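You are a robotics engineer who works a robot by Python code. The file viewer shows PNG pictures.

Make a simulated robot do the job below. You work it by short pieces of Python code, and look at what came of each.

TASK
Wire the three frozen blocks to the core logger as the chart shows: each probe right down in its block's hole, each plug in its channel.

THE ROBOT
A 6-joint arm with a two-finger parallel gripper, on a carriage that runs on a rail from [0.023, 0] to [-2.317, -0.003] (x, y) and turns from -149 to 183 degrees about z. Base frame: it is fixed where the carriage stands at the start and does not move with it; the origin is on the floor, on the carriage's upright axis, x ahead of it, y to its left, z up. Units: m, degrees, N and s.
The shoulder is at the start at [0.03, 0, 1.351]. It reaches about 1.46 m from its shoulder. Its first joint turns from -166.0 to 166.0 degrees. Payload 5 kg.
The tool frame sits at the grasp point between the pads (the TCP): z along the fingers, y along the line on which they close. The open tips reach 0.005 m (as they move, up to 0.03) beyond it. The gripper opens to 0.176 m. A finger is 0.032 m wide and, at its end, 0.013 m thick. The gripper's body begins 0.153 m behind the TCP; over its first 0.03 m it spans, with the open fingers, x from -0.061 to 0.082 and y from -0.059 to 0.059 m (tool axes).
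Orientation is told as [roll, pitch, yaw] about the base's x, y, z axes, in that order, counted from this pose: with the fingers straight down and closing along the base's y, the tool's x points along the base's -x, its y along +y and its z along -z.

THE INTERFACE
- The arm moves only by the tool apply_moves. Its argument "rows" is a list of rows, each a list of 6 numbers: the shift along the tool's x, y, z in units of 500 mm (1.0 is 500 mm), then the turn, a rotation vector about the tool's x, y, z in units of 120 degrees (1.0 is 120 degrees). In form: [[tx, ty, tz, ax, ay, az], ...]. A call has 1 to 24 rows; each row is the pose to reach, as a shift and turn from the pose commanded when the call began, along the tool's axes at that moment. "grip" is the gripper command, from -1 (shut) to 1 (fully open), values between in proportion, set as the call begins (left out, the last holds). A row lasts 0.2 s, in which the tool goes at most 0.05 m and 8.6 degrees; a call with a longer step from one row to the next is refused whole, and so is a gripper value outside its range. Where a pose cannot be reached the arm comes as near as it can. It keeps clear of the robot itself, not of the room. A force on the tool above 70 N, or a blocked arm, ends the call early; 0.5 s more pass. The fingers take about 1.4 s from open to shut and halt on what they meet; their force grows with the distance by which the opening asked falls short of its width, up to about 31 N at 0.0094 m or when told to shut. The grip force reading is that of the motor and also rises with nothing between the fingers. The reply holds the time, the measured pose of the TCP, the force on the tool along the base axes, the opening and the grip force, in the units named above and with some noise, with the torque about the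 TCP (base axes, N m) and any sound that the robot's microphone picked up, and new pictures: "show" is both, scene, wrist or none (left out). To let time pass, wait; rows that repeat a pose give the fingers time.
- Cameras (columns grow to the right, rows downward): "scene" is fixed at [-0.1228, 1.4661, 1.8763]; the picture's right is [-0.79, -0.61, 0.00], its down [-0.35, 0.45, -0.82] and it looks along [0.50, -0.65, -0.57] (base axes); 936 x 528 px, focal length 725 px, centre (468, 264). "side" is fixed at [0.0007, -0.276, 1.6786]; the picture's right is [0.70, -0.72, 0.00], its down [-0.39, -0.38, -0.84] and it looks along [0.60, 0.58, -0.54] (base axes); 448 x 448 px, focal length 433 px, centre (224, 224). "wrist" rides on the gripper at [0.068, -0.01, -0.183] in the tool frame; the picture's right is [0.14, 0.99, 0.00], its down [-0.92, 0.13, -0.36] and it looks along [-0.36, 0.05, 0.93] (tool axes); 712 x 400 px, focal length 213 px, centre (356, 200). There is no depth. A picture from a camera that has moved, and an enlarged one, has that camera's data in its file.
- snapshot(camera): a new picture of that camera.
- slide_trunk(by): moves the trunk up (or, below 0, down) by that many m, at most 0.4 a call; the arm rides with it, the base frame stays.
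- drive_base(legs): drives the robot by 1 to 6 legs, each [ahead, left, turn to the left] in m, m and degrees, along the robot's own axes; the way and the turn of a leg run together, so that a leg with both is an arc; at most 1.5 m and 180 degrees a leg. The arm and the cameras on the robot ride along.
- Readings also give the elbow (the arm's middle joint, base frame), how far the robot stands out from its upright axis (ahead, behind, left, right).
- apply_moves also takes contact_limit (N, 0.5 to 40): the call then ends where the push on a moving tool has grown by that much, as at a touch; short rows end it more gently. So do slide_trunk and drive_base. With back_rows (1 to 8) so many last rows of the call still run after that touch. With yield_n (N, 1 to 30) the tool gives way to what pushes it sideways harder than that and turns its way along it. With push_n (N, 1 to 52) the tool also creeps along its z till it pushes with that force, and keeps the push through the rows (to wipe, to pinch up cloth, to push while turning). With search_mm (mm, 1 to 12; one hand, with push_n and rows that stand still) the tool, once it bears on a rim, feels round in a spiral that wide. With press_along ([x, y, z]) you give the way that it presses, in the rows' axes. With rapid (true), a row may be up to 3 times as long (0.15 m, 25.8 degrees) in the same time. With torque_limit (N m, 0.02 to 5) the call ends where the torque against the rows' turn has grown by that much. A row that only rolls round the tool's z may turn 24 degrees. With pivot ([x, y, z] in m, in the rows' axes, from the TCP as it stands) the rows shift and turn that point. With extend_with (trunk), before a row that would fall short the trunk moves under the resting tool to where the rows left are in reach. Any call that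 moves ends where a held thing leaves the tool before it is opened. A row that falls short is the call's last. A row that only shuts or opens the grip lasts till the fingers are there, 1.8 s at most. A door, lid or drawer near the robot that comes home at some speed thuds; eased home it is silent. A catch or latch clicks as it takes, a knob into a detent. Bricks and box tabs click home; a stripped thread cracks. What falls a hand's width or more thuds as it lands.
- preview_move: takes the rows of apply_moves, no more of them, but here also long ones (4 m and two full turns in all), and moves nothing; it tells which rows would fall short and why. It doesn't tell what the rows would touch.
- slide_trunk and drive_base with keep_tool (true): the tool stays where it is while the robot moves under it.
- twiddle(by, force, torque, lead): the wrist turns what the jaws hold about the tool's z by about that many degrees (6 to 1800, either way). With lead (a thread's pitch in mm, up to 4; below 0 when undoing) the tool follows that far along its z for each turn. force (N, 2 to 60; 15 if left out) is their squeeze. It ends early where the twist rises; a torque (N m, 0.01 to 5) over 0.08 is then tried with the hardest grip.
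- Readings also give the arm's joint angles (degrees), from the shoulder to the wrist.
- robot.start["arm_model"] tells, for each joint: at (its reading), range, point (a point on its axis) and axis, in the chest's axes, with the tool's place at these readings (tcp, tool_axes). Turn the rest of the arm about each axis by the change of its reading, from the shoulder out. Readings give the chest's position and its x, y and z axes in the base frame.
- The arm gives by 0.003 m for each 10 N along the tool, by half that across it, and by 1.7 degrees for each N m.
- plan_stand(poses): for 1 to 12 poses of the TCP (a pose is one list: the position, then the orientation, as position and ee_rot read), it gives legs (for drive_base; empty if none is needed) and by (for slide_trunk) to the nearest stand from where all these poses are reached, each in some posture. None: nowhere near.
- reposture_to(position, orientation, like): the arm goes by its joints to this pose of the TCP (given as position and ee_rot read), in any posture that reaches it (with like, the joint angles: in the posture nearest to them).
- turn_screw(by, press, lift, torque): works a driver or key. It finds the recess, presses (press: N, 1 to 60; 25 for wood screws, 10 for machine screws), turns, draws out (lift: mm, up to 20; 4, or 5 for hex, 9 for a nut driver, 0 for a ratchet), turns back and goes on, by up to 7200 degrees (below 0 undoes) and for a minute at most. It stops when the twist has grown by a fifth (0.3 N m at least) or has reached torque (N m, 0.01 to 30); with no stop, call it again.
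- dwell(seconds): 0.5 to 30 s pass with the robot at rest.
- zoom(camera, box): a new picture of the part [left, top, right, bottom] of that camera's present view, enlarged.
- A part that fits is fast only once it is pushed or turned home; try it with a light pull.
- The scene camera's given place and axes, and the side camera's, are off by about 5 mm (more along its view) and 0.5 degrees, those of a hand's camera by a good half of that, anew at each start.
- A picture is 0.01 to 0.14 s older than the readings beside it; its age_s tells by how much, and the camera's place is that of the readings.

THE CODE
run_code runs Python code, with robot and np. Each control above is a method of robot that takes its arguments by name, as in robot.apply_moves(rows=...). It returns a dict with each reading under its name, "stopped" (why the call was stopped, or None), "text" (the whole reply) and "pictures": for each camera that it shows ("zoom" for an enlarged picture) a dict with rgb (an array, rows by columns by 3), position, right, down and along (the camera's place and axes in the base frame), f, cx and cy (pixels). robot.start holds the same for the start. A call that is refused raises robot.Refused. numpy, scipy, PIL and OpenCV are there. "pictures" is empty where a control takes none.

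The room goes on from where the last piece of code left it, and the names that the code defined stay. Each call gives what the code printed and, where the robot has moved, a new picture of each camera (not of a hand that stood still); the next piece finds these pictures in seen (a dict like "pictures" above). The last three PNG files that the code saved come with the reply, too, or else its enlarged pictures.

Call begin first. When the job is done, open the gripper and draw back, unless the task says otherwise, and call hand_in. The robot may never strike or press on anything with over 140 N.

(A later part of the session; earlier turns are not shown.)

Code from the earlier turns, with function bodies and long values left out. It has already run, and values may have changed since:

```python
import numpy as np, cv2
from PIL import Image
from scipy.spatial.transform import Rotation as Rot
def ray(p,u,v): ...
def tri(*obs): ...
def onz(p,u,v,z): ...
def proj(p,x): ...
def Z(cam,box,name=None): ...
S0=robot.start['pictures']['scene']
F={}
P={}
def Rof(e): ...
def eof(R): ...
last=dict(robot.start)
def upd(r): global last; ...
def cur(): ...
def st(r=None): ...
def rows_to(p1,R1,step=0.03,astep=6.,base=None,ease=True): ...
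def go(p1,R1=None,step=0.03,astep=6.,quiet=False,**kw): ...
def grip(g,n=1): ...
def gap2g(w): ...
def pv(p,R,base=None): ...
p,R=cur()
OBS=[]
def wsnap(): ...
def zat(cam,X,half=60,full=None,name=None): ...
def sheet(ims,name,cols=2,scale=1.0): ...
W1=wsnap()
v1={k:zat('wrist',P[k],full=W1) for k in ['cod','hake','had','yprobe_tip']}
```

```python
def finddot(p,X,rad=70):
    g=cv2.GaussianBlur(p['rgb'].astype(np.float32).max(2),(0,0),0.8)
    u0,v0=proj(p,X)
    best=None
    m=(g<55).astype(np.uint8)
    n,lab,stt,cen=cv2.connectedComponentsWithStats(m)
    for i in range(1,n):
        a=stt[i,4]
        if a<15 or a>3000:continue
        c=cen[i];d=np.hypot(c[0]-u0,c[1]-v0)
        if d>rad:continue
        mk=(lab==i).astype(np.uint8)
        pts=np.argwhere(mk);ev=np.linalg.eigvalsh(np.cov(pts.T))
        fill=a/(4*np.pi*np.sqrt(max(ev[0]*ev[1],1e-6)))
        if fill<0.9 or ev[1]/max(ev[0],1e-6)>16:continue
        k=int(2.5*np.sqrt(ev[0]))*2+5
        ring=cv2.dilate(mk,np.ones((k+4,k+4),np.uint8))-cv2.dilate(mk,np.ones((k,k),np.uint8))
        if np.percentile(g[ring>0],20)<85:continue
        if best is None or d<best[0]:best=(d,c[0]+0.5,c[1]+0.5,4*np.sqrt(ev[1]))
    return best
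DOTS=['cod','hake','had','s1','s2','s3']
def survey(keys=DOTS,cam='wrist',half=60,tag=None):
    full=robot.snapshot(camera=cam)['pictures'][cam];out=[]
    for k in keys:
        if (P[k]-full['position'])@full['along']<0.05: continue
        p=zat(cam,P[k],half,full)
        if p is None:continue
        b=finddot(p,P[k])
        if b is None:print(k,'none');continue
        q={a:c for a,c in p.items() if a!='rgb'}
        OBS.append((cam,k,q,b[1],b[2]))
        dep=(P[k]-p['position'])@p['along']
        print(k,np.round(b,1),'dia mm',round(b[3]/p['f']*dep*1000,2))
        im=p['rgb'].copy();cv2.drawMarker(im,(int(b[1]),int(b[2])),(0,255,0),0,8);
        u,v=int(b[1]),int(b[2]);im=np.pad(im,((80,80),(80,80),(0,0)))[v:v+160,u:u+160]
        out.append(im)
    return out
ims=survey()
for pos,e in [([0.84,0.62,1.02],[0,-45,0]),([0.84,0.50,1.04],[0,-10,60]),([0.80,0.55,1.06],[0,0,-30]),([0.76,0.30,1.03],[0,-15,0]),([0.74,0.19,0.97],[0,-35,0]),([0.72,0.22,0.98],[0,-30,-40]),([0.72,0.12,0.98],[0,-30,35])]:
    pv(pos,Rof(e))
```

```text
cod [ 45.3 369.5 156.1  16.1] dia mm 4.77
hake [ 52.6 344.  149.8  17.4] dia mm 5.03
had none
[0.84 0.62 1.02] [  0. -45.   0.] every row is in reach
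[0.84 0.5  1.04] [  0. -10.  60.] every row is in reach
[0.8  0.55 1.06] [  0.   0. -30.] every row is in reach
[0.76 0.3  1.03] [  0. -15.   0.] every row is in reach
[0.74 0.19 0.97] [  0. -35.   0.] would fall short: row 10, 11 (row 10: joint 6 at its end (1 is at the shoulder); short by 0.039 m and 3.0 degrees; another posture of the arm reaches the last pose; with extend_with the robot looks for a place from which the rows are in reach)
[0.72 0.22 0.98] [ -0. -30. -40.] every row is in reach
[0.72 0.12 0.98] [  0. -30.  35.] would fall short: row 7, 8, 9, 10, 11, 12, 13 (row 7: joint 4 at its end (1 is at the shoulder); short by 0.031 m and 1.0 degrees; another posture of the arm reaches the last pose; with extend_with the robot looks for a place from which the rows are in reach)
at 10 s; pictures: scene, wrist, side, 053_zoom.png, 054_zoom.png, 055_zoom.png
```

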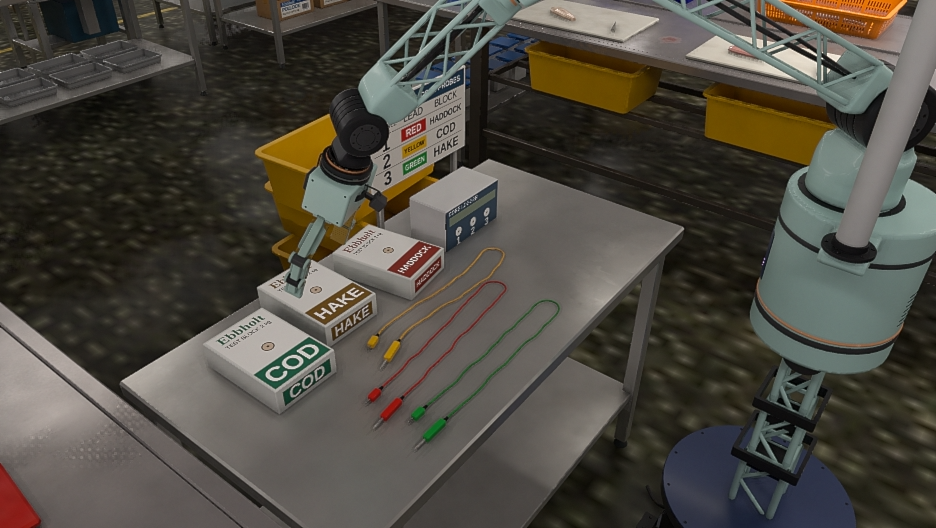

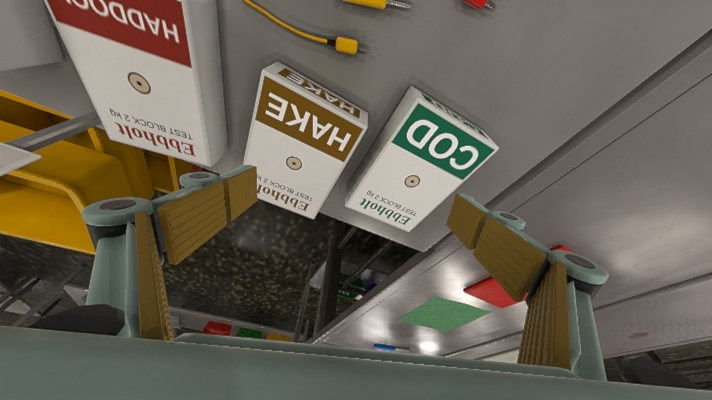

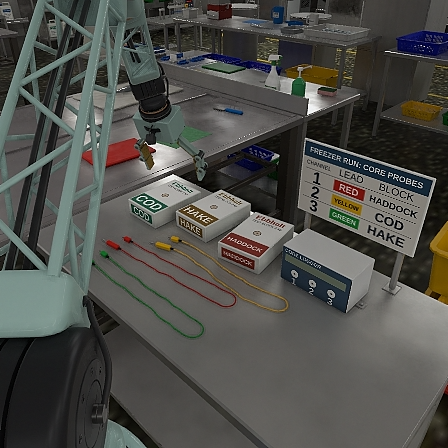

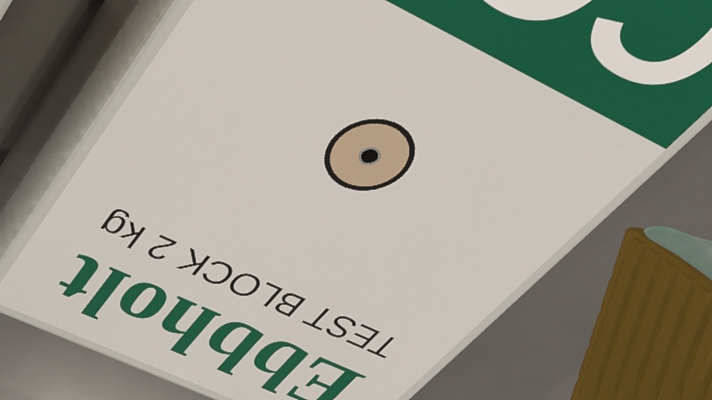

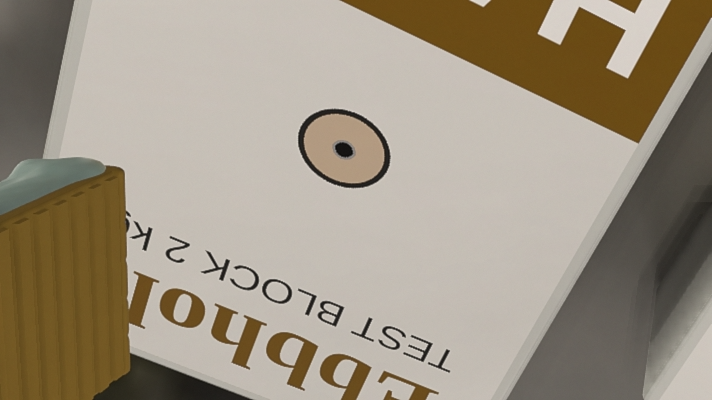

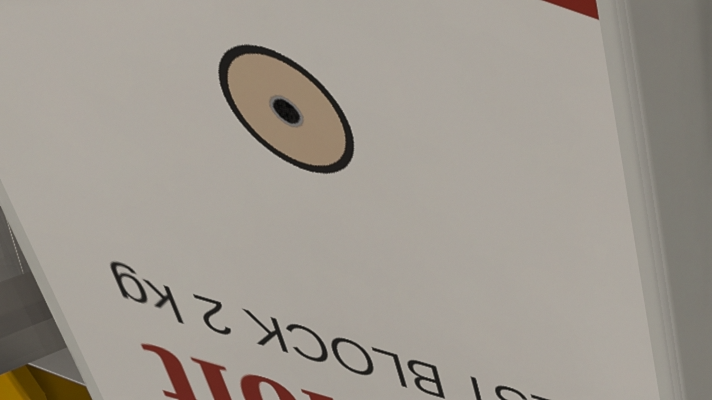

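```python
AM=robot.start['arm_model'];JI=[0,1,3,4,5,6]
AX=np.array(AM['axis'],float);PT=np.array(AM['point'],float);AT=np.array(AM['at'],float);RG=np.array(AM['range'],float)
def fk(q,chest=None,pts=False):
    chest=np.array(last['chest position']) if chest is None else np.array(chest)
    Rm=np.eye(3);t=np.zeros(3);J=[];pp=[]
    for i in JI:
        a=AX[i]/np.linalg.norm(AX[i]);J.append((Rm@a,Rm@PT[i]+t+chest))
        Ri=Rot.from_rotvec(a*np.radians(q[i]-AT[i])).as_matrix()
        t=t+Rm@(PT[i]-Ri@PT[i]);Rm=Rm@Ri
    p=Rm@np.array(AM['tcp'])+t+chest;R=Rm@np.array(AM['tool_axes']).T
    return p,R,J
def ik(p1,R1,q0,chest=None,it=30):
    q=np.array(q0,float)
    for _ in range(it):
        p,R,J=fk(q,chest)
        e=np.r_[np.array(p1)-p,0.3*Rot.from_matrix(R1@R.T).as_rotvec()]
        if np.linalg.norm(e)<2e-4:break
        Jm=np.array([np.r_[np.cross(a,p-o),0.3*a] for a,o in J]).T
        dq=np.linalg.solve(Jm.T@Jm+1e-5*np.eye(6),Jm.T@e);dq*=min(1,0.3/np.abs(dq).max())
        q[JI]+=np.degrees(dq)
    return q,np.linalg.norm(e)
def sim(way,q0=None,chest=None,verbose=True):
    q=np.array(last['joint angles'] if q0 is None else q0,float)
    for p1,R1 in way:
        if not isinstance(R1,np.ndarray) or R1.shape!=(3,3):R1=Rof(R1)
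        p0,Rb,_=fk(q,chest);rv=Rot.from_matrix(Rb.T@R1).as_rotvec()
        n=max(2,int(max(np.linalg.norm(np.array(p1)-p0)/0.02,np.degrees(np.linalg.norm(rv))/3)))
        mw=999;mm=999;me=0
        for i in range(1,n+1):
            q,e=ik(p0+(np.array(p1)-p0)*i/n,Rb@Rot.from_rotvec(rv*i/n).as_matrix(),q,chest)
            mw=min(mw,abs(q[5]));mm=min(mm,min(min(q[j]-RG[j,0],RG[j,1]-q[j]) for j in JI));me=max(me,e)
        if verbose:print(np.round(p1,3),np.round(eof(R1)),'q',np.round(q[JI]),'minwrist',round(mw),'margin',round(mm),'err',round(me,4))
    return q
print(fk(last['joint angles'])[:2],cur())
print('V2 probe, yellow')
for ch in [None,[0,0,1.15]]:
  q=sim([([0.69,0.66,1.05],[0,0,0]),([0.69,0.66,1.05],[0,0,-90]),([0.69,0.66,0.89],[0,45,-90]),([0.69,0.66,1.0],[0,45,-90]),([0.75,0.75,1.02],[0,0,-45]),([0.85,0.845,1.0],[0,-45,0]),([0.85,0.845,0.95],[0,-45,0]),([0.917,0.657,0.95],[0,-45,0]),([0.90,0.44,0.95],[0,-45,0]),([0.90,0.44,0.95],[0,-45,-20])],chest=ch)
  print('plug')
  q=sim([([0.74,0.66,1.0],[0,-15,45]),([0.74,0.66,0.89],[0,-15,108]),([0.74,0.66,0.95],[0,-15,108]),([0.78,0.19,0.95],[0,-15,0]),([0.82,0.19,0.91],[0,-15,0])],chest=ch)
```

```text
(array([0.8006, 0.7196, 1.0603]), array([[-0.8821, -0.3398,  0.3264],
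       [-0.3194,  0.9405,  0.1158],
       [-0.3463, -0.0021, -0.9381]])) (array([0.7998, 0.7197, 1.0605]), array([[-0.8819, -0.3392,  0.3274],
       [-0.3192,  0.9407,  0.1148],
       [-0.3469, -0.0033, -0.9379]]))
V2 probe, yellow
[0.69 0.66 1.05] [0. 0. 0.] q [-45.  56.  78.  -0.  46.  45.] minwrist 32 margin 60 err 0.0
[0.69 0.66 1.05] [  0.   0. -90.] q [-45.  56.  78.   0.  46. 135.] minwrist 46 margin 37 err 0.0
[0.69 0.66 0.89] [  0.  45. -90.] q [-33.  67.  98. 107.  38.  21.] minwrist 23 margin 40 err 0.0001
[0.69 0.66 1.  ] [  0.  45. -90.] q [-33.  58. 101. 100.  37.  30.] minwrist 37 margin 46 err 0.0
[0.75 0.75 1.02] [  0.   0. -45.] q [-46.  67.  55.  -0.  58.  91.] minwrist 32 margin 48 err 0.0
[0.85  0.845 1.   ] [  0. -45.   0.] q [-55.  73.  56. -63.  41. 102.] minwrist 41 margin 45 err 0.0
[0.85  0.845 0.95 ] [  0. -45.   0.] q [-55.  77.  54. -65.  40. 104.] minwrist 40 margin 41 err 0.0
[0.917 0.657 0.95 ] [  0. -45.   0.] q [-45.  69.  77. -91.  30. 126.] minwrist 30 margin 43 err 0.0
[0.9  0.44 0.95] [  0. -45.   0.] q [ -35.   61.  102. -131.   32.  162.] minwrist 30 margin 10 err 0.0
[0.9  0.44 0.95] [  0. -45. -20.] q [-39.  64.  93. -95.  37. 146.] minwrist 33 margin 13 err 0.0
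plug
[0.74 0.66 1.  ] [  0. -15.  45.] q [-43.  56.  87.   2.  22.  -4.] minwrist 22 margin 60 err 0.0
[0.74 0.66 0.89] [  0. -15. 108.] q [-38.  67.  76.  25.  34. -91.] minwrist 21 margin 51 err 0.0002
[0.74 0.66 0.95] [  0. -15. 108.] q [-38.  63.  77.  24.  37. -89.] minwrist 36 margin 53 err 0.0
[0.78 0.19 0.95] [  0. -15.   0.] q [-16.  52. 115.  76.  -4. -60.] minwrist 0 margin 32 err 0.0003
[0.82 0.19 0.91] [  0. -15.   0.] q [-15.  56. 109.  94.  -4. -79.] minwrist 4 margin 35 err 0.0001
[0.69 0.66 1.05] [0. 0. 0.] q [-45.  46.  73.  -0.  61.  45.] minwrist 33 margin 54 err 0.0
[0.69 0.66 1.05] [  0.   0. -90.] q [-45.  46.  73.   0.  61. 135.] minwrist 61 margin 37 err 0.0
[0.69 0.66 0.89] [  0.  45. -90.] q [-33.  51. 102.  92.  37.  40.] minwrist 30 margin 39 err 0.0
[0.69 0.66 1.  ] [  0.  45. -90.] q [-33.  43. 102.  81.  37.  54.] minwrist 36 margin 45 err 0.0
[0.75 0.75 1.02] [  0.   0. -45.] q [-46.  58.  49.  -0.  73.  91.] minwrist 37 margin 42 err 0.0
[0.85  0.845 1.   ] [  0. -45.   0.] q [-55.  62.  57. -54.  46.  89.] minwrist 46 margin 43 err 0.0
[0.85  0.845 0.95 ] [  0. -45.   0.] q [-55.  64.  58. -56.  44.  92.] minwrist 44 margin 54 err 0.0
[0.917 0.657 0.95 ] [  0. -45.   0.] q [-45.  55.  79. -73.  32. 106.] minwrist 32 margin 55 err 0.0
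[0.9  0.44 0.95] [  0. -45.   0.] q [ -35.   46.  104. -110.   25.  138.] minwrist 25 margin 34 err 0.0
[0.9  0.44 0.95] [  0. -45. -20.] q [-39.  49.  95. -79.  38. 126.] minwrist 27 margin 37 err 0.0
plug
[0.74 0.66 1.  ] [  0. -15.  45.] q [-43.  45.  84.   1.  36.  -3.] minwrist 30 margin 62 err 0.0
[0.74 0.66 0.89] [  0. -15. 108.] q [-38.  54.  77.  20.  45. -84.] minwrist 35 margin 63 err 0.0002
[0.74 0.66 0.95] [  0. -15. 108.] q [-38.  51.  76.  19.  49. -82.] minwrist 47 margin 65 err 0.0
[0.78 0.19 0.95] [  0. -15.   0.] q [-16.  35. 114. -14.  17.  29.] minwrist 16 margin 33 err 0.0002
[0.82 0.19 0.91] [  0. -15.   0.] q [-15.  40. 110. -14.  16.  28.] minwrist 16 margin 35 err 0.0
at 10 s; pictures: none, as the robot has not moved
```

```python
go([0.78,0.66,1.10],Rof([0,-15,10]))
r=upd(robot.slide_trunk(by=-0.27,keep_tool=True));print(r['text'])
WAY=[([0.84,0.62,1.02],[0,-45,0]),([0.82,0.75,1.04],[0,-30,70]),([0.80,0.52,1.06],[0,0,-50]),([0.76,0.30,1.05],[0,-15,0]),([0.76,0.19,0.97],[0,-15,0]),([0.72,0.24,0.98],[0,-25,-40]),([0.72,0.14,0.98],[0,-15,45])]
sim(WAY)
```

```text
t 11.0 p [0.7809 0.661  1.1013] e [0.5, -15.3, 10.1] F [1.6, -0.8, -0.6] T [-0.05, 0.04, -0.02] gap 0.1761 0.0 j [-44.0, 53.0, 0.0, 79.2, -13.8, 35.6, 44.2] stop None
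t: 15.5
position: [0.7815, 0.6608, 1.1022]
ee_rot: [0.2, -14.9, 10.2]
contact_force: [0.2, 0.5, 0.3]
wrist_torque: [0.04, -0.01, 0.04]
finger_gap: 0.1761
grasp_force: 0.1
joint angles: [-44.1, 42.0, 0.0, 67.2, -9.5, 58.6, 37.9]
elbow: [0.3668, 0.3246, 1.5363]
trunk travel left (down, up): [-0.048, 0.302]
robot x, y, heading: [-0.0004, 0.0005, 0.2]
stands out: [0.815, 2.548, 0.776, 0.247]
chest position: [0.0002, -0.0006, 1.0831]
chest axes: [[1.0, 0.0, 0.0001], [0.0, 1.0, 0.0001], [-0.0001, -0.0001, 1.0]]
[0.84 0.62 1.02] [  0. -45.   0.] q [-47.  42.  90. -69.  34. 102.] minwrist 34 margin 57 err 0.0
[0.82 0.75 1.04] [  0. -30.  70.] q [-39.  47.  70.  24.  40. -46.] minwrist 16 margin 56 err 0.0
[0.8  0.52 1.06] [  0.   0. -50.] q [-34.  43.  69.  -0.  68.  84.] minwrist 38 margin 47 err 0.0002
[0.76 0.3  1.05] [  0. -15.   0.] q [-25.  26. 105. -11.  36.  33.] minwrist 36 margin 42 err 0.0
[0.76 0.19 0.97] [  0. -15.   0.] q [-16.  28. 114. -10.  24.  26.] minwrist 24 margin 33 err 0.0
[0.72 0.24 0.98] [  0. -25. -40.] q [-30.  29. 114. -43.  36. 105.] minwrist 24 margin 31 err 0.0
[0.72 0.14 0.98] [  0. -15.  45.] q [ -7.  25. 118.  21.  26. -56.] minwrist 16 margin 25 err 0.0002
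at 16 s; pictures: scene, wrist, side
```

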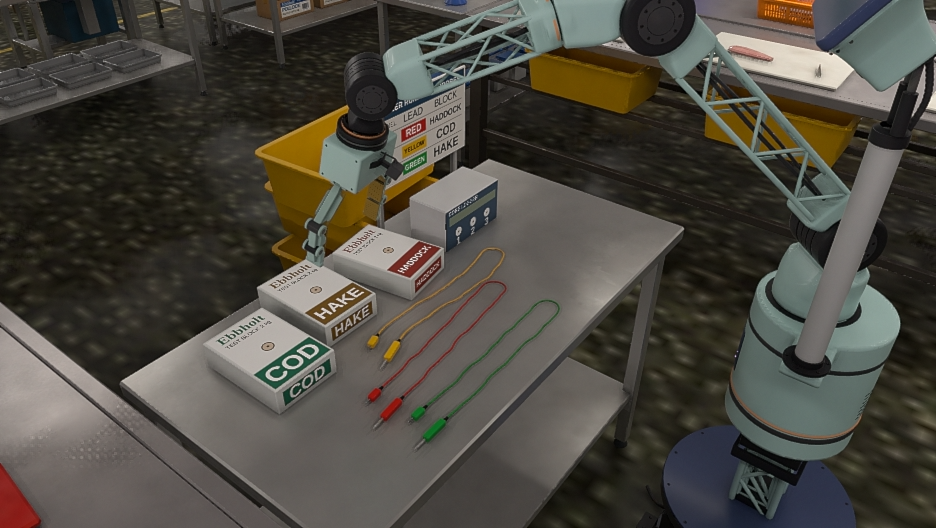

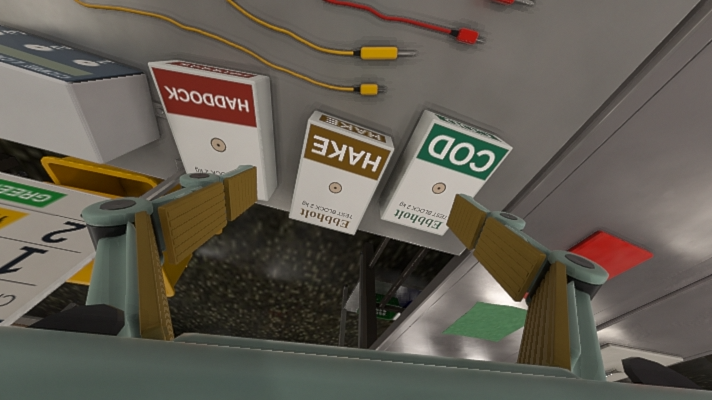

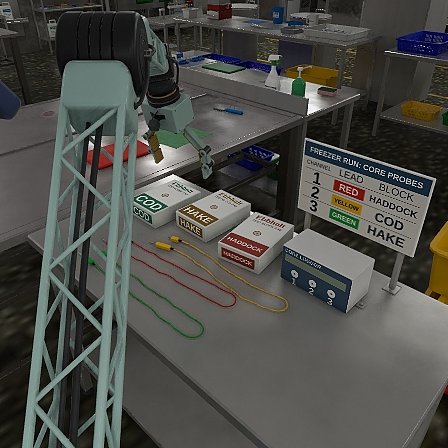

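```python
def ok(p,R):
    t=robot.preview_move(rows=rows_to(p,R,0.05,8)[:24])['text']
    if 'every row' not in t: print('PREVIEW',p,t)
    return 'every row' in t
def gos(p,R=None,**kw):
    if R is None:R=cur()[1]
    if not isinstance(R,np.ndarray) or R.shape!=(3,3):R=Rof(R)
    assert ok(p,R)
    r=go(p,R,**kw)
    assert not r['stopped'] or kw.get('contact_limit')
    return r
def settle(s=0.5): return upd(robot.dwell(seconds=s))
finddot.__defaults__=(130,)
settle();ims+=survey()
for pos,e in WAY:
    gos(pos,e,quiet=True);settle(0.8);st();ims+=survey()
sheet(ims,'a',cols=8)
```

```text
cod [ 38.5 362.  162.3  15. ] dia mm 5.0
hake [ 40.3 346.1 162.3  14.2] dia mm 4.78
had [ 64.  316.7 149.1  18.5] dia mm 5.65
s1 none
s2 none
s3 none
t 18.6 p [0.8411 0.6211 1.0206] e [-0.2, -45.0, 0.1] F [0.1, -0.4, -1.2] T [0.01, 0.02, -0.03] gap 0.1761 0.0 j [-47.2, 41.9, 0.0, 90.0, -68.3, 34.1, 101.7] stop None
cod [ 83.5 420.2 145.8  34. ] dia mm 7.08
hake [ 43.  348.5 159.   20.4] dia mm 5.05
had [ 97.2 280.3 142.   27. ] dia mm 6.1
s1 none
t 22.4 p [0.8193 0.7483 1.0402] e [-0.3, -30.5, 70.1] F [0.0, 0.2, 0.1] T [-0.02, 0.01, -0.02] gap 0.1761 0.1 j [-39.0, 46.1, 0.0, 70.8, 24.3, 38.8, -46.8] stop None
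cod [ 51.9 400.3 178.6  16.3] dia mm 4.58
hake [ 87.2 401.9 127.4  36.2] dia mm 6.63
t 27.8 p [0.7986 0.5214 1.0601] e [-0.4, -0.2, -49.9] F [0.3, 0.0, -0.4] T [-0.01, 0.0, -0.03] gap 0.1761 0.0 j [-34.2, 43.3, 0.0, 68.3, -0.2, 68.8, 84.2] stop None
cod [ 63.6 314.8  90.4  31. ] dia mm 6.57
hake [ 50.7 316.7 170.5  20. ] dia mm 5.26
had [ 49.7 311.1 183.9  15.3] dia mm 4.61
s1 none
s2 none
s3 none
t 30.8 p [0.7606 0.2988 1.0504] e [0.5, -14.8, -0.2] F [-0.4, -0.3, 0.9] T [0.02, 0.03, 0.03] gap 0.1761 0.0 j [-24.8, 26.0, 0.0, 105.0, -10.2, 35.7, 32.6] stop None
cod [ 61.8 409.7 165.9  21.7] dia mm 6.71
hake [ 48.3 391.3 169.4   8.1] dia mm 2.7
had [ 34.  367.7 168.   15.8] dia mm 4.99
s1 [ 45.8 347.4 156.6  15.2] dia mm 4.47
s2 [ 50.9 336.2 154.3  15.8] dia mm 4.58
s3 [ 57.3 321.7 152.6  16.9] dia mm 4.89
t 33.0 p [0.761  0.1906 0.9701] e [0.0, -15.1, 0.0] F [0.9, 0.0, -0.1] T [0.02, 0.01, 0.0] gap 0.1761 0.1 j [-16.5, 28.1, 0.0, 113.9, -10.4, 23.9, 25.6] stop None
hake [ 57.1 408.7 182.4  21.9] dia mm 6.28
had none
s1 [ 34.2 362.4 168.3  19. ] dia mm 4.69
s2 [ 35.2 353.5 165.   18.8] dia mm 4.61
s3 [ 42.3 338.8 163.9  19.6] dia mm 4.72
t 35.6 p [0.7191 0.2413 0.9798] e [0.0, -25.3, -40.2] F [0.4, 0.6, 0.8] T [0.02, 0.04, 0.0] gap 0.1761 0.1 j [-29.8, 28.7, 0.0, 114.5, -43.4, 35.7, 105.6] stop None
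had [ 36.6 361.1 163.4  32.5] dia mm 6.74
s1 [ 40.  321.9 176.6  18.2] dia mm 4.69
s2 [ 43.  317.7 181.7  15.7] dia mm 4.33
s3 [ 46.1 315.  184.5  14.2] dia mm 4.23
t 39.8 p [0.7221 0.1395 0.9796] e [0.2, -14.8, 45.2] F [0.4, -0.4, 0.4] T [0.06, 0.0, 0.01] gap 0.1761 0.0 j [-7.0, 25.3, 0.0, 117.9, 21.0, 26.7, -56.2] stop None
cod none
hake [ 30.3 384.7 202.4   9.3] dia mm 4.12
had none
s1 [ 38.5 389.6 185.7  15.1] dia mm 4.33
s2 [ 39.5 390.5 180.1  16.4] dia mm 4.37
s3 [ 41.1 381.2 170.4  18.9] dia mm 4.65
at 40 s; pictures: scene, wrist, side, a.png
```

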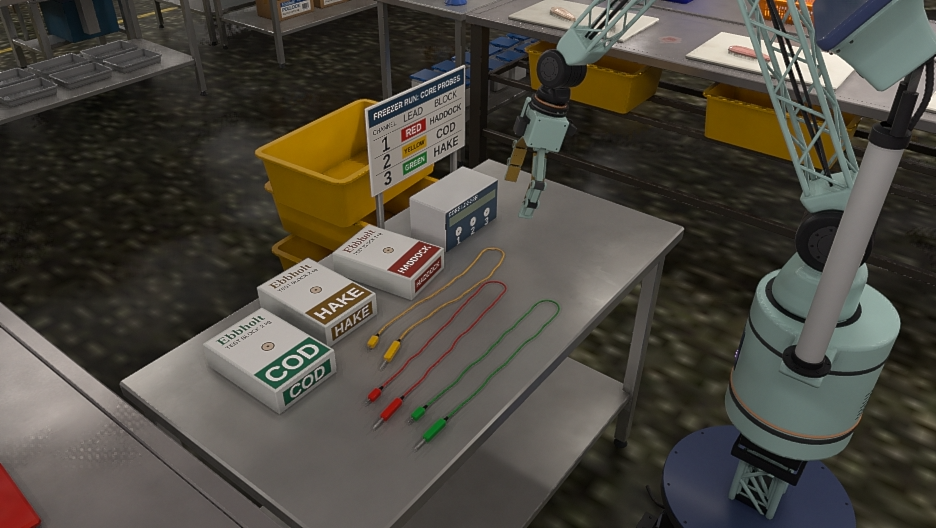

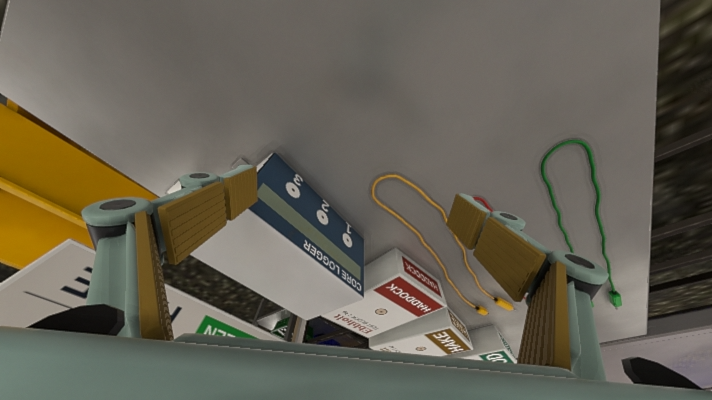

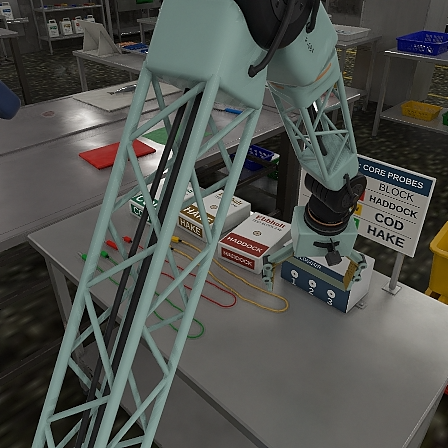

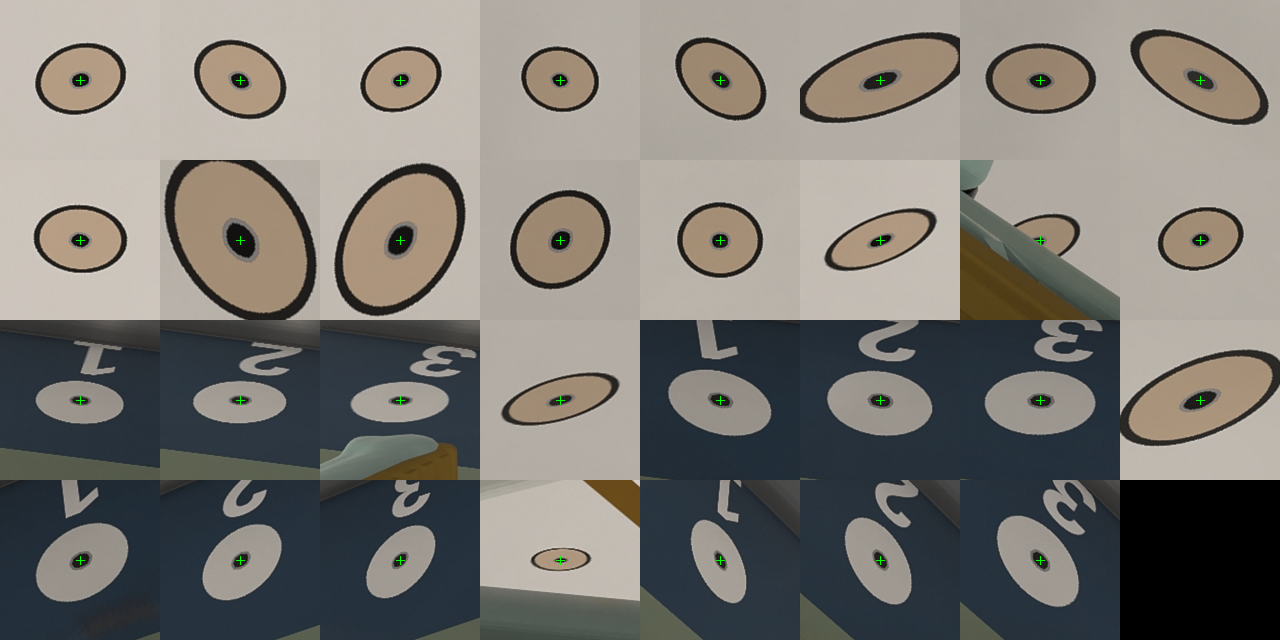

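```python
from scipy.optimize import least_squares
def corr(p,c):
    M=np.array([p['right'],p['down'],p['along']]).T
    U,_,Vt=np.linalg.svd(M);M=U@Vt
    M2=M@Rot.from_rotvec(c[3:6]).as_matrix()
    q=dict(p);q['position']=np.array(p['position'])+M@c[:3];q['right'],q['down'],q['along']=M2.T
    return q
WO=[o for i,o in enumerate(OBS) if i!=14]
def res(x):
    c=x[:6];X=x[6:].reshape(-1,3);r=[]
    for cam,k,p,u,v in WO:
        q=corr(p,c);o,d=ray(q,u,v);w=X[DOTS.index(k)]-o
        e=w-d*(w@d);r+=list(e*1000*0.3/max(0.3,np.linalg.norm(w)))
    r+=list(c[:3]/0.003*0.3)+list(c[3:]/np.radians(0.3)*0.3)
    return np.array(r)
x0=np.r_[np.zeros(6),np.concatenate([P[k] for k in DOTS])]
s=least_squares(res,x0,x_scale=0.001)
CW=s.x[:6];print(CW[:3]*1000,np.degrees(CW[3:]))
H={k:s.x[6:].reshape(-1,3)[i] for i,k in enumerate(DOTS)}
for k in DOTS:print(k,H[k],(H[k]-P[k])*1000)
print(np.round(np.linalg.norm(s.fun[:-6].reshape(-1,3),axis=1),2))
cov=np.linalg.inv(s.jac.T@s.jac)*np.mean(s.fun**2)*1.5;print(np.sqrt(np.diag(cov))*1000)
```

```text
[-0.5181 -4.3222  6.8216] [-0.2659  0.1065  0.0426]
cod [0.836  0.8364 0.9109] [-15.4698  -8.3462  -0.7024]
hake [0.8994 0.6512 0.9108] [-17.3464  -6.1158   0.288 ]
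had [0.8815 0.439  0.9094] [-16.3976  -4.3277  -0.1661]
s1 [0.821  0.2465 0.8893] [-15.6638  -2.7076   0.3333]
s2 [0.8212 0.1861 0.889 ] [-15.7502  -2.5417   0.3841]
s3 [0.8216 0.1255 0.8886] [-15.6853  -2.802    0.3034]
[0.26 0.55 0.4  0.29 0.42 0.26 0.33 0.4  0.36 0.18 0.16 0.38 0.35 0.66
 0.36 0.45 0.43 0.44 0.56 1.12 1.16 1.2  0.67 0.55 0.43 0.31 0.45 0.33
 0.55 0.74]
[0.5016 0.9155 0.5109 1.7095 1.3276 0.7546 0.457  0.7264 0.9178 0.4962
 0.2886 0.6884 0.4252 0.3563 0.8102 0.459  0.3255 0.9217 0.4472 0.3259
 0.9541 0.461  0.3562 0.9955]
at 40 s; pictures: none, as the robot has not moved
```

```python
def res2(x):
    c=x[:6];fs,k1=x[6:8];X=x[8:].reshape(-1,3);r=[]
    for cam,k,p,u,v in WO:
        q=corr(p,c);a=(u-p['cx'])/p['f'];b=(v-p['cy'])/p['f'];sc=(1+fs)*(1+k1*(a*a+b*b))
        o,d=ray(q,p['cx']+p['f']*a*sc,p['cy']+p['f']*b*sc);w=X[DOTS.index(k)]-o
        e=w-d*(w@d);r+=list(e*1000*0.3/max(0.3,np.linalg.norm(w)))
    r+=list(c[:3]/0.003*0.3)+list(c[3:]/np.radians(0.3)*0.3)
    return np.array(r)
s2=least_squares(res2,np.r_[s.x[:6],0,0,s.x[6:]],x_scale=0.001)
print(s2.x[:3]*1000,np.degrees(s2.x[3:6]),s2.x[6:8],s2.cost,s.cost);print(s2.x[8:].reshape(-1,3))
def W(p): return corr(p,CW)
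gos([0.70,0.45,1.03],[0,-15,60],quiet=True)
gos([0.70,0.66,0.96],[0,-5,100],quiet=True,grip=gap2g(0.09));settle(0.8);st()
Wa=wsnap()
ya=[zat('wrist',X,70,Wa) for X in ([0.672,0.665,0.857],[0.725,0.66,0.857])]
ims=survey(['cod','hake','had'])
sheet(ya,'a',cols=1)
```

```text
[-0.993  -5.1556  3.9947] [-0.3542  0.1899  0.0552] [-0.0091 -0.0023] 4.610193914784524 5.01323877770616
[[0.8361 0.8367 0.9101]
 [0.8998 0.6512 0.9099]
 [0.8815 0.4392 0.909 ]
 [0.821  0.2466 0.8888]
 [0.8213 0.1861 0.8884]
 [0.8218 0.1254 0.8878]]
t 45.4 p [0.7007 0.6599 0.9637] e [0.0, -5.4, 100.1] F [0.0, 0.2, -0.7] T [-0.02, 0.0, 0.0] gap 0.0905 0.0 j [-42.9, 46.0, 0.0, 75.5, 5.6, 55.7, -60.2] stop None
cod none
hake [ 54.3 405.4 180.6  36.7] dia mm 6.24
at 45 s; pictures: scene, wrist, side, a.png
```

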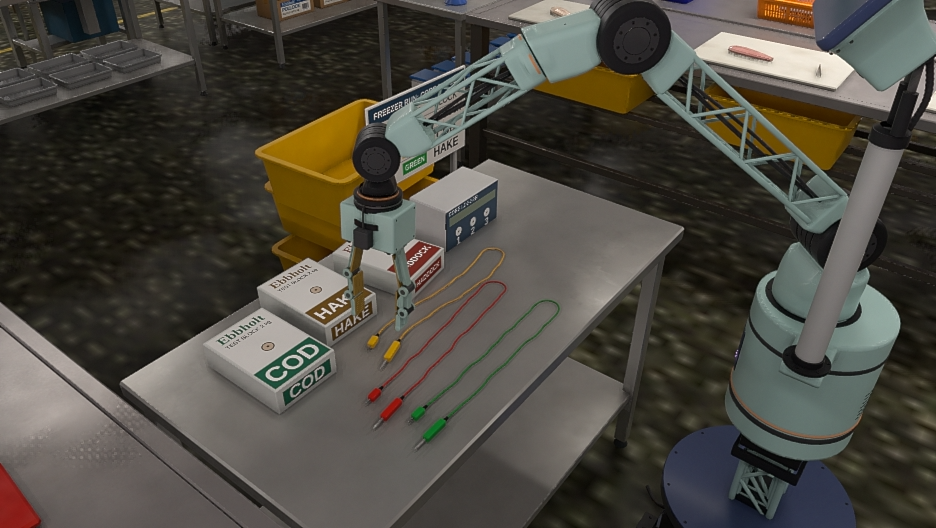

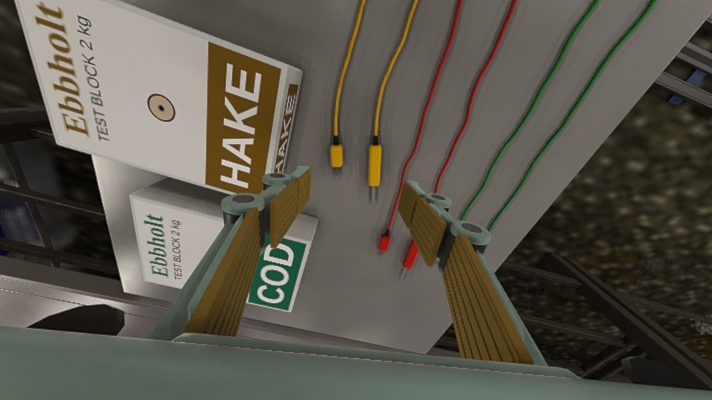

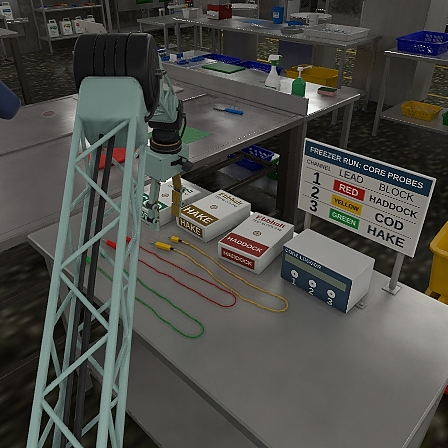

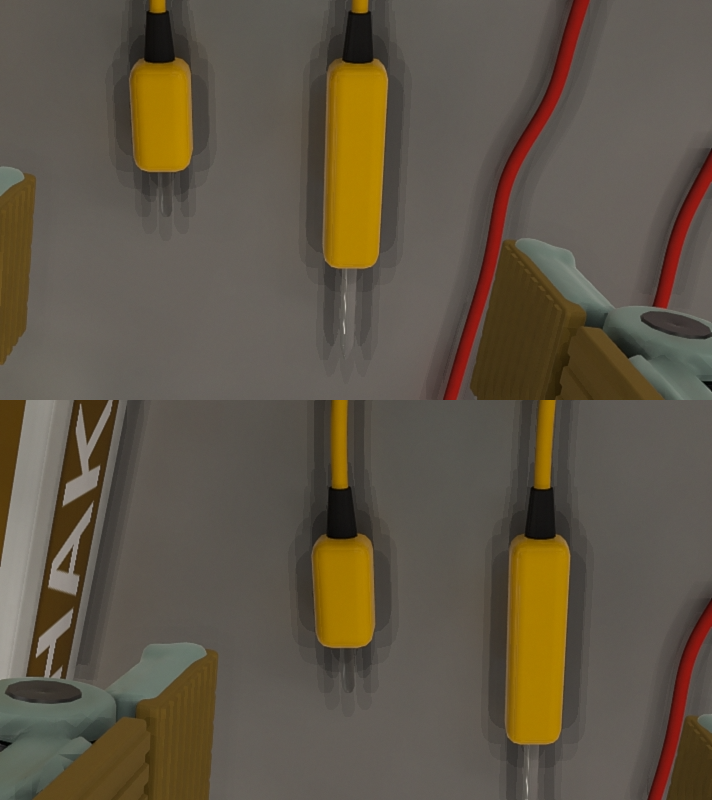

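```python
OTH=[k for k in F if k not in DOTS]
def res3(x):
    cs,cd=x[:6],x[6:12];r=[]
    for k in F:
        (p1,u1,v1_),(p2,u2,v2)=F[k];q1=corr(p1,cs);q2=corr(p2,cd)
        X=H[k] if k in H else tri((q1,u1,v1_),(q2,u2,v2))[0]
        for q,u,v in((q1,u1,v1_),(q2,u2,v2)):
            o,d=ray(q,u,v);w=X-o;r+=list((w-d*(w@d))*1000*(1 if k in H else 0.4))
    for c in(cs,cd): r+=list(c[:3]/np.array([0.005,0.005,0.01])*0.4)+list(c[3:]/np.radians(0.5)*0.4)
    return np.array(r)
s3=least_squares(res3,np.zeros(12),x_scale=0.001);CS,CD=s3.x[:6],s3.x[6:]
print(CS[:3]*1000,np.degrees(CS[3:]),CD[:3]*1000,np.degrees(CD[3:]),np.abs(s3.fun).max())
def SC(p):return corr(p,CS)
def SD(p):return corr(p,CD)
for k in F:
    (p1,u1,v1_),(p2,u2,v2)=F[k];P[k],e=tri((SC(p1),u1,v1_),(SD(p2),u2,v2));print(k,P[k],e)
for k in H:P[k]=H[k]
q=W(ya[0])
for nm,uv in dict(plug_rear=(161,60),plug_front=(162,170),plug_tip=(166,216),plug_boot=(159,12),plugL=(132,115),plugR=(191,115),pr_rear=(357,61),pr_front=(351,266),pr_tip=(346,350),pr_boot=(360,12),prL=(325,165),prR=(384,165)).items():
    print(nm,onz(q,*uv,0.857))
# lead length from start scene picture
from scipy import ndimage
def colmask(rgb,c):
    hsv=cv2.cvtColor(rgb,cv2.COLOR_RGB2HSV).astype(int);h,s_,v=hsv[...,0],hsv[...,1],hsv[...,2]
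    if c=='y':return (h>14)&(h<30)&(s_>170)&(v>70)
    if c=='r':return ((h<7)|(h>172))&(s_>150)&(v>55)
    if c=='g':return (h>52)&(h<78)&(s_>140)&(v>40)
q=SC(S0)
for nm,pts in dict(y=[(378,334),(400,316),(430,297),(462,275),(482,252),(494,248),(504,255),(493,272),(460,297),(430,315),(400,339)],r=[(382,388),(410,362),(440,330),(468,300),(485,283),(497,281),(505,288),(490,307),(460,336),(430,370),(404,397)],g=[(427,406),(460,380),(490,352),(520,322),(537,302),(550,300),(559,308),(540,330),(510,357),(480,388),(447,419)]).items():
    X=np.array([onz(q,u,v,0.852) for u,v in pts]);print(nm,np.linalg.norm(np.diff(X,axis=0),axis=1).sum(),X[5])
```

```text
[12.557   2.3826  8.7286] [-0.1345  0.1453 -0.3443] [-0.1503 -0.5944  0.1009] [-0.193  -0.1788  0.2696] 1.004558798541002
cod [0.8354 0.8369 0.9114] [0.0003, 0.0003]
hake [0.9004 0.6509 0.9099] [0.0001, 0.0001]
had [0.8817 0.4386 0.9093] [0.0001, 0.0001]
s1 [0.8208 0.2461 0.8895] [0.0001, 0.0001]
s2 [0.821  0.1861 0.8892] [0.0001, 0.0001]
s3 [0.8214 0.1263 0.8889] [0.0001, 0.0001]
logTL [0.8223 0.2934 0.9656] [0.0002, 0.0002]
logTR [0.8235 0.0786 0.9641] [0.0001, 0.0001]
logBL [0.8225 0.2929 0.8497] [0.0007, 0.0007]
logBR [0.8247 0.0773 0.8477] [0.0011, 0.0011]
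gprobe_tip [0.4667 0.8233 0.8599] [0.0004, 0.0004]
gprobe_boot [0.4683 0.7278 0.8597] [0.0003, 0.0003]
gplug_tip [0.5168 0.7816 0.8601] [0.0008, 0.0008]
gplug_boot [0.5178 0.7288 0.8604] [0.0005, 0.0005]
rprobe_tip [0.5582 0.8329 0.8598] [0.0007, 0.0007]
rprobe_boot [0.5696 0.7372 0.859 ] [0.0, 0.0]
rplug_tip [0.6128 0.7961 0.8595] [0.0005, 0.0005]
rplug_boot [0.6193 0.7431 0.8593] [0.0005, 0.0005]
yprobe_tip [0.6581 0.7079 0.8575] [0.0004, 0.0004]
yprobe_boot [0.6858 0.6174 0.8594] [0.0003, 0.0003]
yplug_tip [0.7172 0.6828 0.8585] [0.0009, 0.0009]
yplug_boot [0.7335 0.6332 0.8586] [0.0004, 0.0004]
plug_rear [0.7326 0.6434 0.857 ]
plug_front [0.7246 0.6712 0.857 ]
plug_tip [0.7201 0.6834 0.857 ]
plug_boot [0.7363 0.6322 0.857 ]
plugL [0.736  0.6594 0.857 ]
plugR [0.7214 0.6546 0.857 ]
pr_rear [0.6854 0.6283 0.857 ]
pr_front [0.6675 0.6815 0.857 ]
pr_tip [0.6599 0.7066 0.857 ]
pr_boot [0.6889 0.6167 0.857 ]
prL [0.684  0.6565 0.857 ]
prR [0.6692 0.6516 0.857 ]
y 0.8642387077204756 [0.739  0.2064 0.852 ]
r 0.8770395343476838 [0.6514 0.3155 0.852 ]
g 0.8793489555994598 [0.5135 0.3003 0.852 ]
at 45 s; pictures: none, as the robot has not moved
```

```python
gos([0.672,0.79,0.93],[0,0,90],grip=gap2g(0.016));settle()
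gos([0.672,0.79,0.897],[0,0,90],step=0.015)
r=go([0.672,0.79,0.86],Rof([0,0,90]),step=0.002,contact_limit=3)
settle();st();print(last['mean force'])
Wt=wsnap();zt=zat('wrist',np.array(last['position'])-[0,0,0.02],60,Wt);zt2=zat('scene',np.array(last['position']),60)
sheet([zt,zt2],'a',cols=1)
gos(cur()[0]+[0,0,0.04],[0,0,90])
```

```text
t 46.8 p [0.6713 0.7903 0.9314] e [0.1, 0.4, 89.9] F [-0.3, 0.2, -0.9] T [0.04, 0.0, 0.01] gap 0.0158 0.0 j [-51.0, 56.7, 0.0, 55.8, -0.2, 67.9, -38.7] stop None
t 48.3 p [0.6729 0.7905 0.8962] e [0.0, 0.0, 89.9] F [0.5, 0.3, 0.0] T [0.01, 0.01, 0.0] gap 0.0158 0.0 j [-50.9, 58.0, 0.0, 57.2, 0.1, 64.9, -39.0] stop None
t 51.1 p [0.6714 0.7909 0.8785] e [0.0, 0.0, 89.9] F [0.2, -0.3, -0.5] T [0.02, -0.02, -0.04] gap 0.0158 0.2 j [-50.9, 58.7, 0.0, 58.0, 0.1, 63.4, -39.0] stop stopped in row 11: the force on the tool changed by as much as was asked; the commanded pose now lies on the row's line, as far along as the tool got
t: 51.1
position: [0.6714, 0.7909, 0.8785]
ee_rot: [0.0, 0.0, 89.9]
contact_force: [0.2, -0.3, -0.5]
wrist_torque: [0.02, -0.02, -0.04]
finger_gap: 0.0158
grasp_force: 0.2
joint angles: [-50.9, 58.7, 0.0, 58.0, 0.1, 63.4, -39.0]
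elbow: [0.3945, 0.4477, 1.3819]
joints allow a turn about the tool's z of: [210.0, -130.0]
trunk travel left (down, up): [-0.05, 0.3]
robot x, y, heading: [-0.0004, 0.0005, 0.2]
stands out: [0.74, 2.548, 0.859, 0.247]
chest position: [0.0003, -0.0005, 1.0831]
chest axes: [[1.0, 0.0, 0.0], [0.0, 1.0, 0.0], [0.0, 0.0, 1.0]]
stopped in row 11: the force on the tool changed by as much as was asked; the commanded pose now lies on the row's line, as far along as the tool got
t 51.6 p [0.6714 0.7909 0.8785] e [0.0, 0.0, 89.9] F [0.5, -0.9, -0.2] T [-0.03, 0.0, 0.01] gap 0.0158 0.1 j [-50.9, 58.7, 0.0, 58.0, 0.1, 63.4, -39.0] stop None
[-0.19, 0.29, 0.01]
t 52.5 p [0.6725 0.7904 0.9184] e [-0.1, -0.2, 90.4] F [0.2, -0.3, -0.4] T [-0.04, 0.01, -0.04] gap 0.0158 0.1 j [-50.9, 56.9, 0.0, 56.9, 0.1, 66.0, -39.5] stop None
at 52 s; pictures: scene, wrist, side, a.png
```

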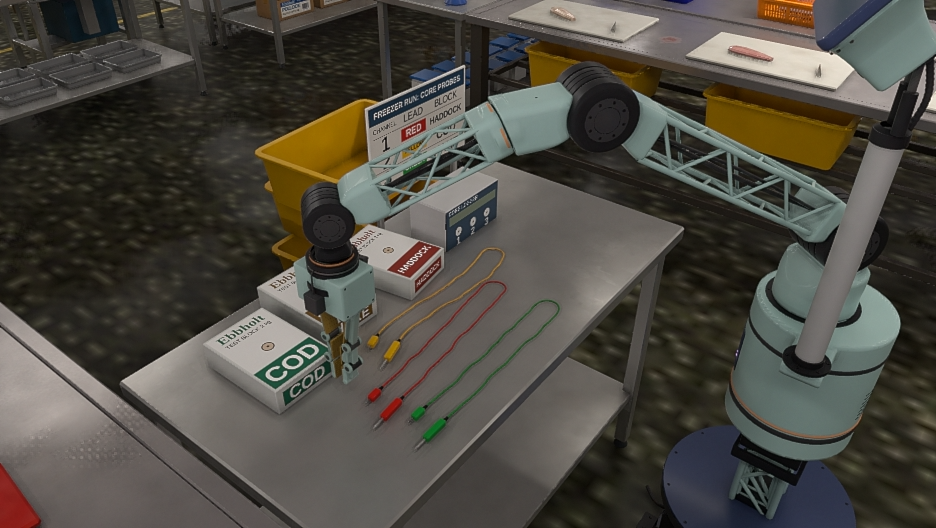

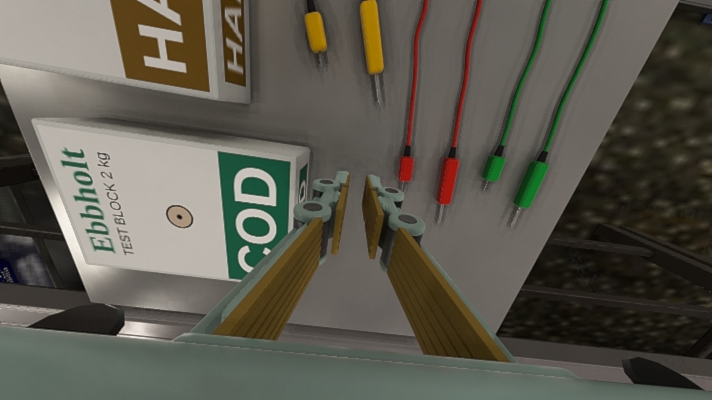

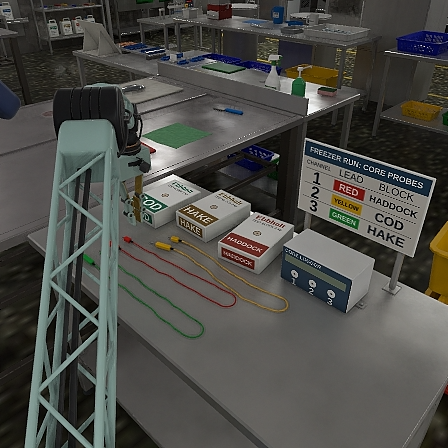

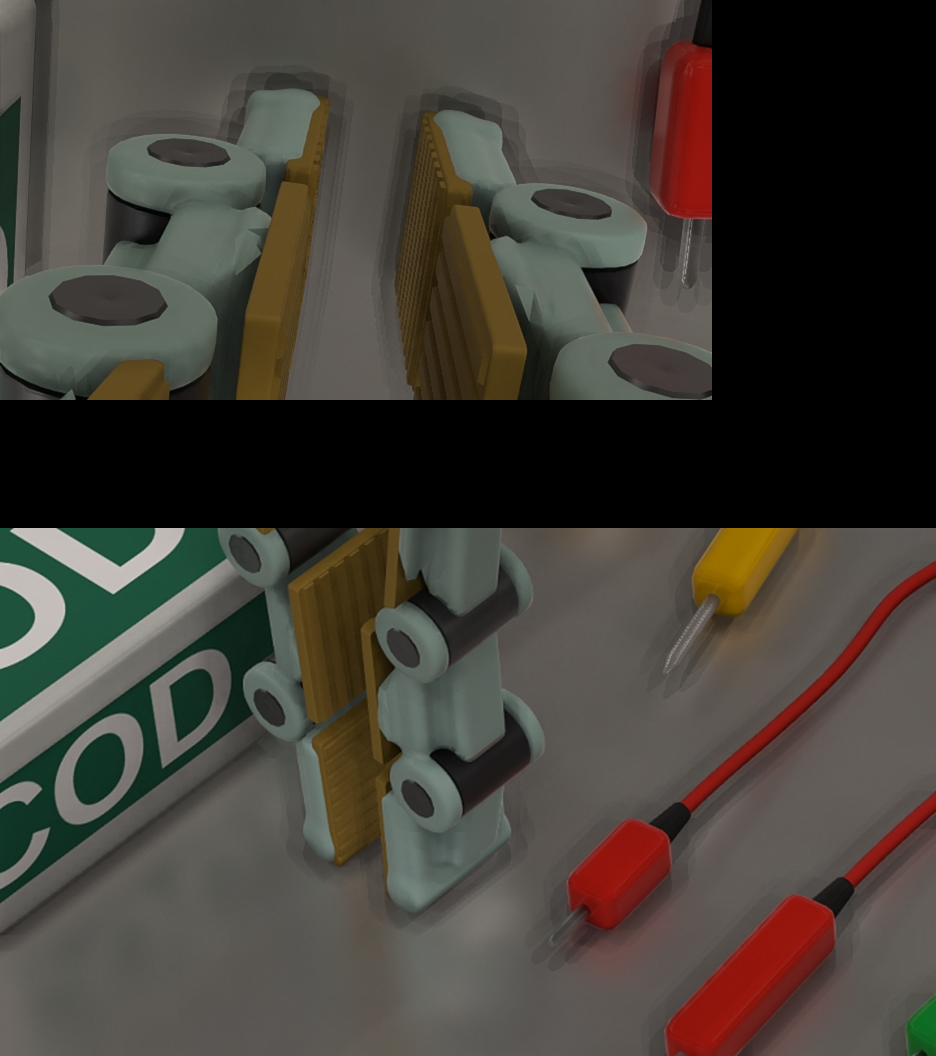

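```python
q=W(zt);pt,Rt=zt['tcp']
for uv in[(328,98),(424,112)]:
    X=onz(q,*uv,0.8505);print(Rt.T@(X-pt))
ZT=0.850
def hullmask(q,C,Rb,dims,shape,rr=0.002):
    # rounded box silhouette
    pts=[]
    for sx in(-1,1):
        for sy in(-1,1):
            for sz in(-1,1):
                s_=np.array([sx,sy,sz]);c=s_*(np.array(dims)/2-rr)
                for d in([1,0,0],[0,1,0],[0,0,1],[.707,.707,0],[.707,0,.707],[0,.707,.707],[.577,.577,.577]):
                    pts.append(proj(q,C+Rb@(c+s_*np.array(d)*rr)))
    return cv2.convexHull(np.array(pts,np.float32)).reshape(-1,2)
def fit_lying(p,col,X0,yaw0,L,w=0.014,free=False,q=None):
    q=q or W(p);m=colmask(p['rgb'],col).astype(np.uint8)
    m=cv2.morphologyEx(m,cv2.MORPH_CLOSE,np.ones((5,5),np.uint8))
    k=int(0.007*q['f']/((np.array(X0)-q['position'])@q['along']))|1
    mo=cv2.morphologyEx(m,cv2.MORPH_OPEN,cv2.getStructuringElement(cv2.MORPH_ELLIPSE,(k,k)))
    n,lab,stt,cen=cv2.connectedComponentsWithStats(mo);uv=proj(q,X0)
    i=1+np.argmin(np.linalg.norm(cen[1:]-uv,axis=1))
    mk=cv2.dilate((lab==i).astype(np.uint8),np.ones((5,5),np.uint8))&m
    cn=max(cv2.findContours(mk,cv2.RETR_EXTERNAL,cv2.CHAIN_APPROX_NONE)[0],key=len).reshape(-1,2)[::3]+0.5
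    c0=onz(q,*(cen[i]+0.5),ZT+w/2)
    def hull(x):
        LL,ww=(x[3],x[4]) if free else(L,w)
        return hullmask(q,np.array([x[0],x[1],ZT+ww/2]),Rot.from_euler('z',x[2]*10).as_matrix(),[LL,ww,ww],m.shape)
    def f(x):
        h=hull(x);return np.array([cv2.pointPolygonTest(h,(float(a),float(b)),True)-0.5 for a,b in cn])
    x0=[c0[0],c0[1],np.radians(yaw0)/10]+([L,w] if free else[])
    s=least_squares(f,x0,loss='soft_l1',diff_step=None,x_scale=0.001,jac=lambda x:np.array([(f(x+e*5e-5)-f(x-e*5e-5))/1e-4 for e in np.eye(len(x))]).T)
    im=p['rgb'].copy();cv2.polylines(im,[np.round(hull(s.x)).astype(np.int32)],True,(0,255,255),1)
    print('fit',col,s.x[:2],'yaw',round(np.degrees(s.x[2]*10),2),s.x[3:],'rms',round(np.sqrt(np.mean(s.fun**2)),2))
    return np.array([s.x[0],s.x[1],ZT+w/2]),np.degrees(s.x[2]*10),im
a=fit_lying(ya[0],'y',[0.7286,0.657,0.857],106,0.028,free=True)
b=fit_lying(ya[0],'y',[0.676,0.655,0.857],106,0.055,free=True)
def azv(y):return np.array([np.cos(np.radians(y)),np.sin(np.radians(y)),0])
C,yw=a[0],a[1]
gos([C[0]+0.003,C[1]-0.011,0.925],[0,-12,yw],grip=gap2g(0.034));settle()
zp=zat('wrist',C,60);c=fit_lying(zp,'y',C,yw,0.028,free=True)
sheet([a[2],b[2],c[2]],'a')
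```

```text
[ 0.0176 -0.0075  0.028 ]
[0.0174 0.0085 0.028 ]
fit y [0.7285 0.6574] yaw 108.47 [0.0259 0.0137] rms 0.68
fit y [0.6764 0.6548] yaw 107.98 [0.0529 0.0139] rms 0.63
t 54.1 p [0.7294 0.6478 0.9255] e [0.1, -12.5, 108.3] F [0.3, 0.9, -1.0] T [-0.09, 0.0, 0.0] gap 0.0332 0.1 j [-38.7, 48.2, 0.0, 76.6, 14.9, 51.8, -78.5] stop None
fit y [0.7282 0.6578] yaw 107.53 [0.0234 0.014 ] rms 0.96
at 55 s; pictures: scene, wrist, side, a.png
```

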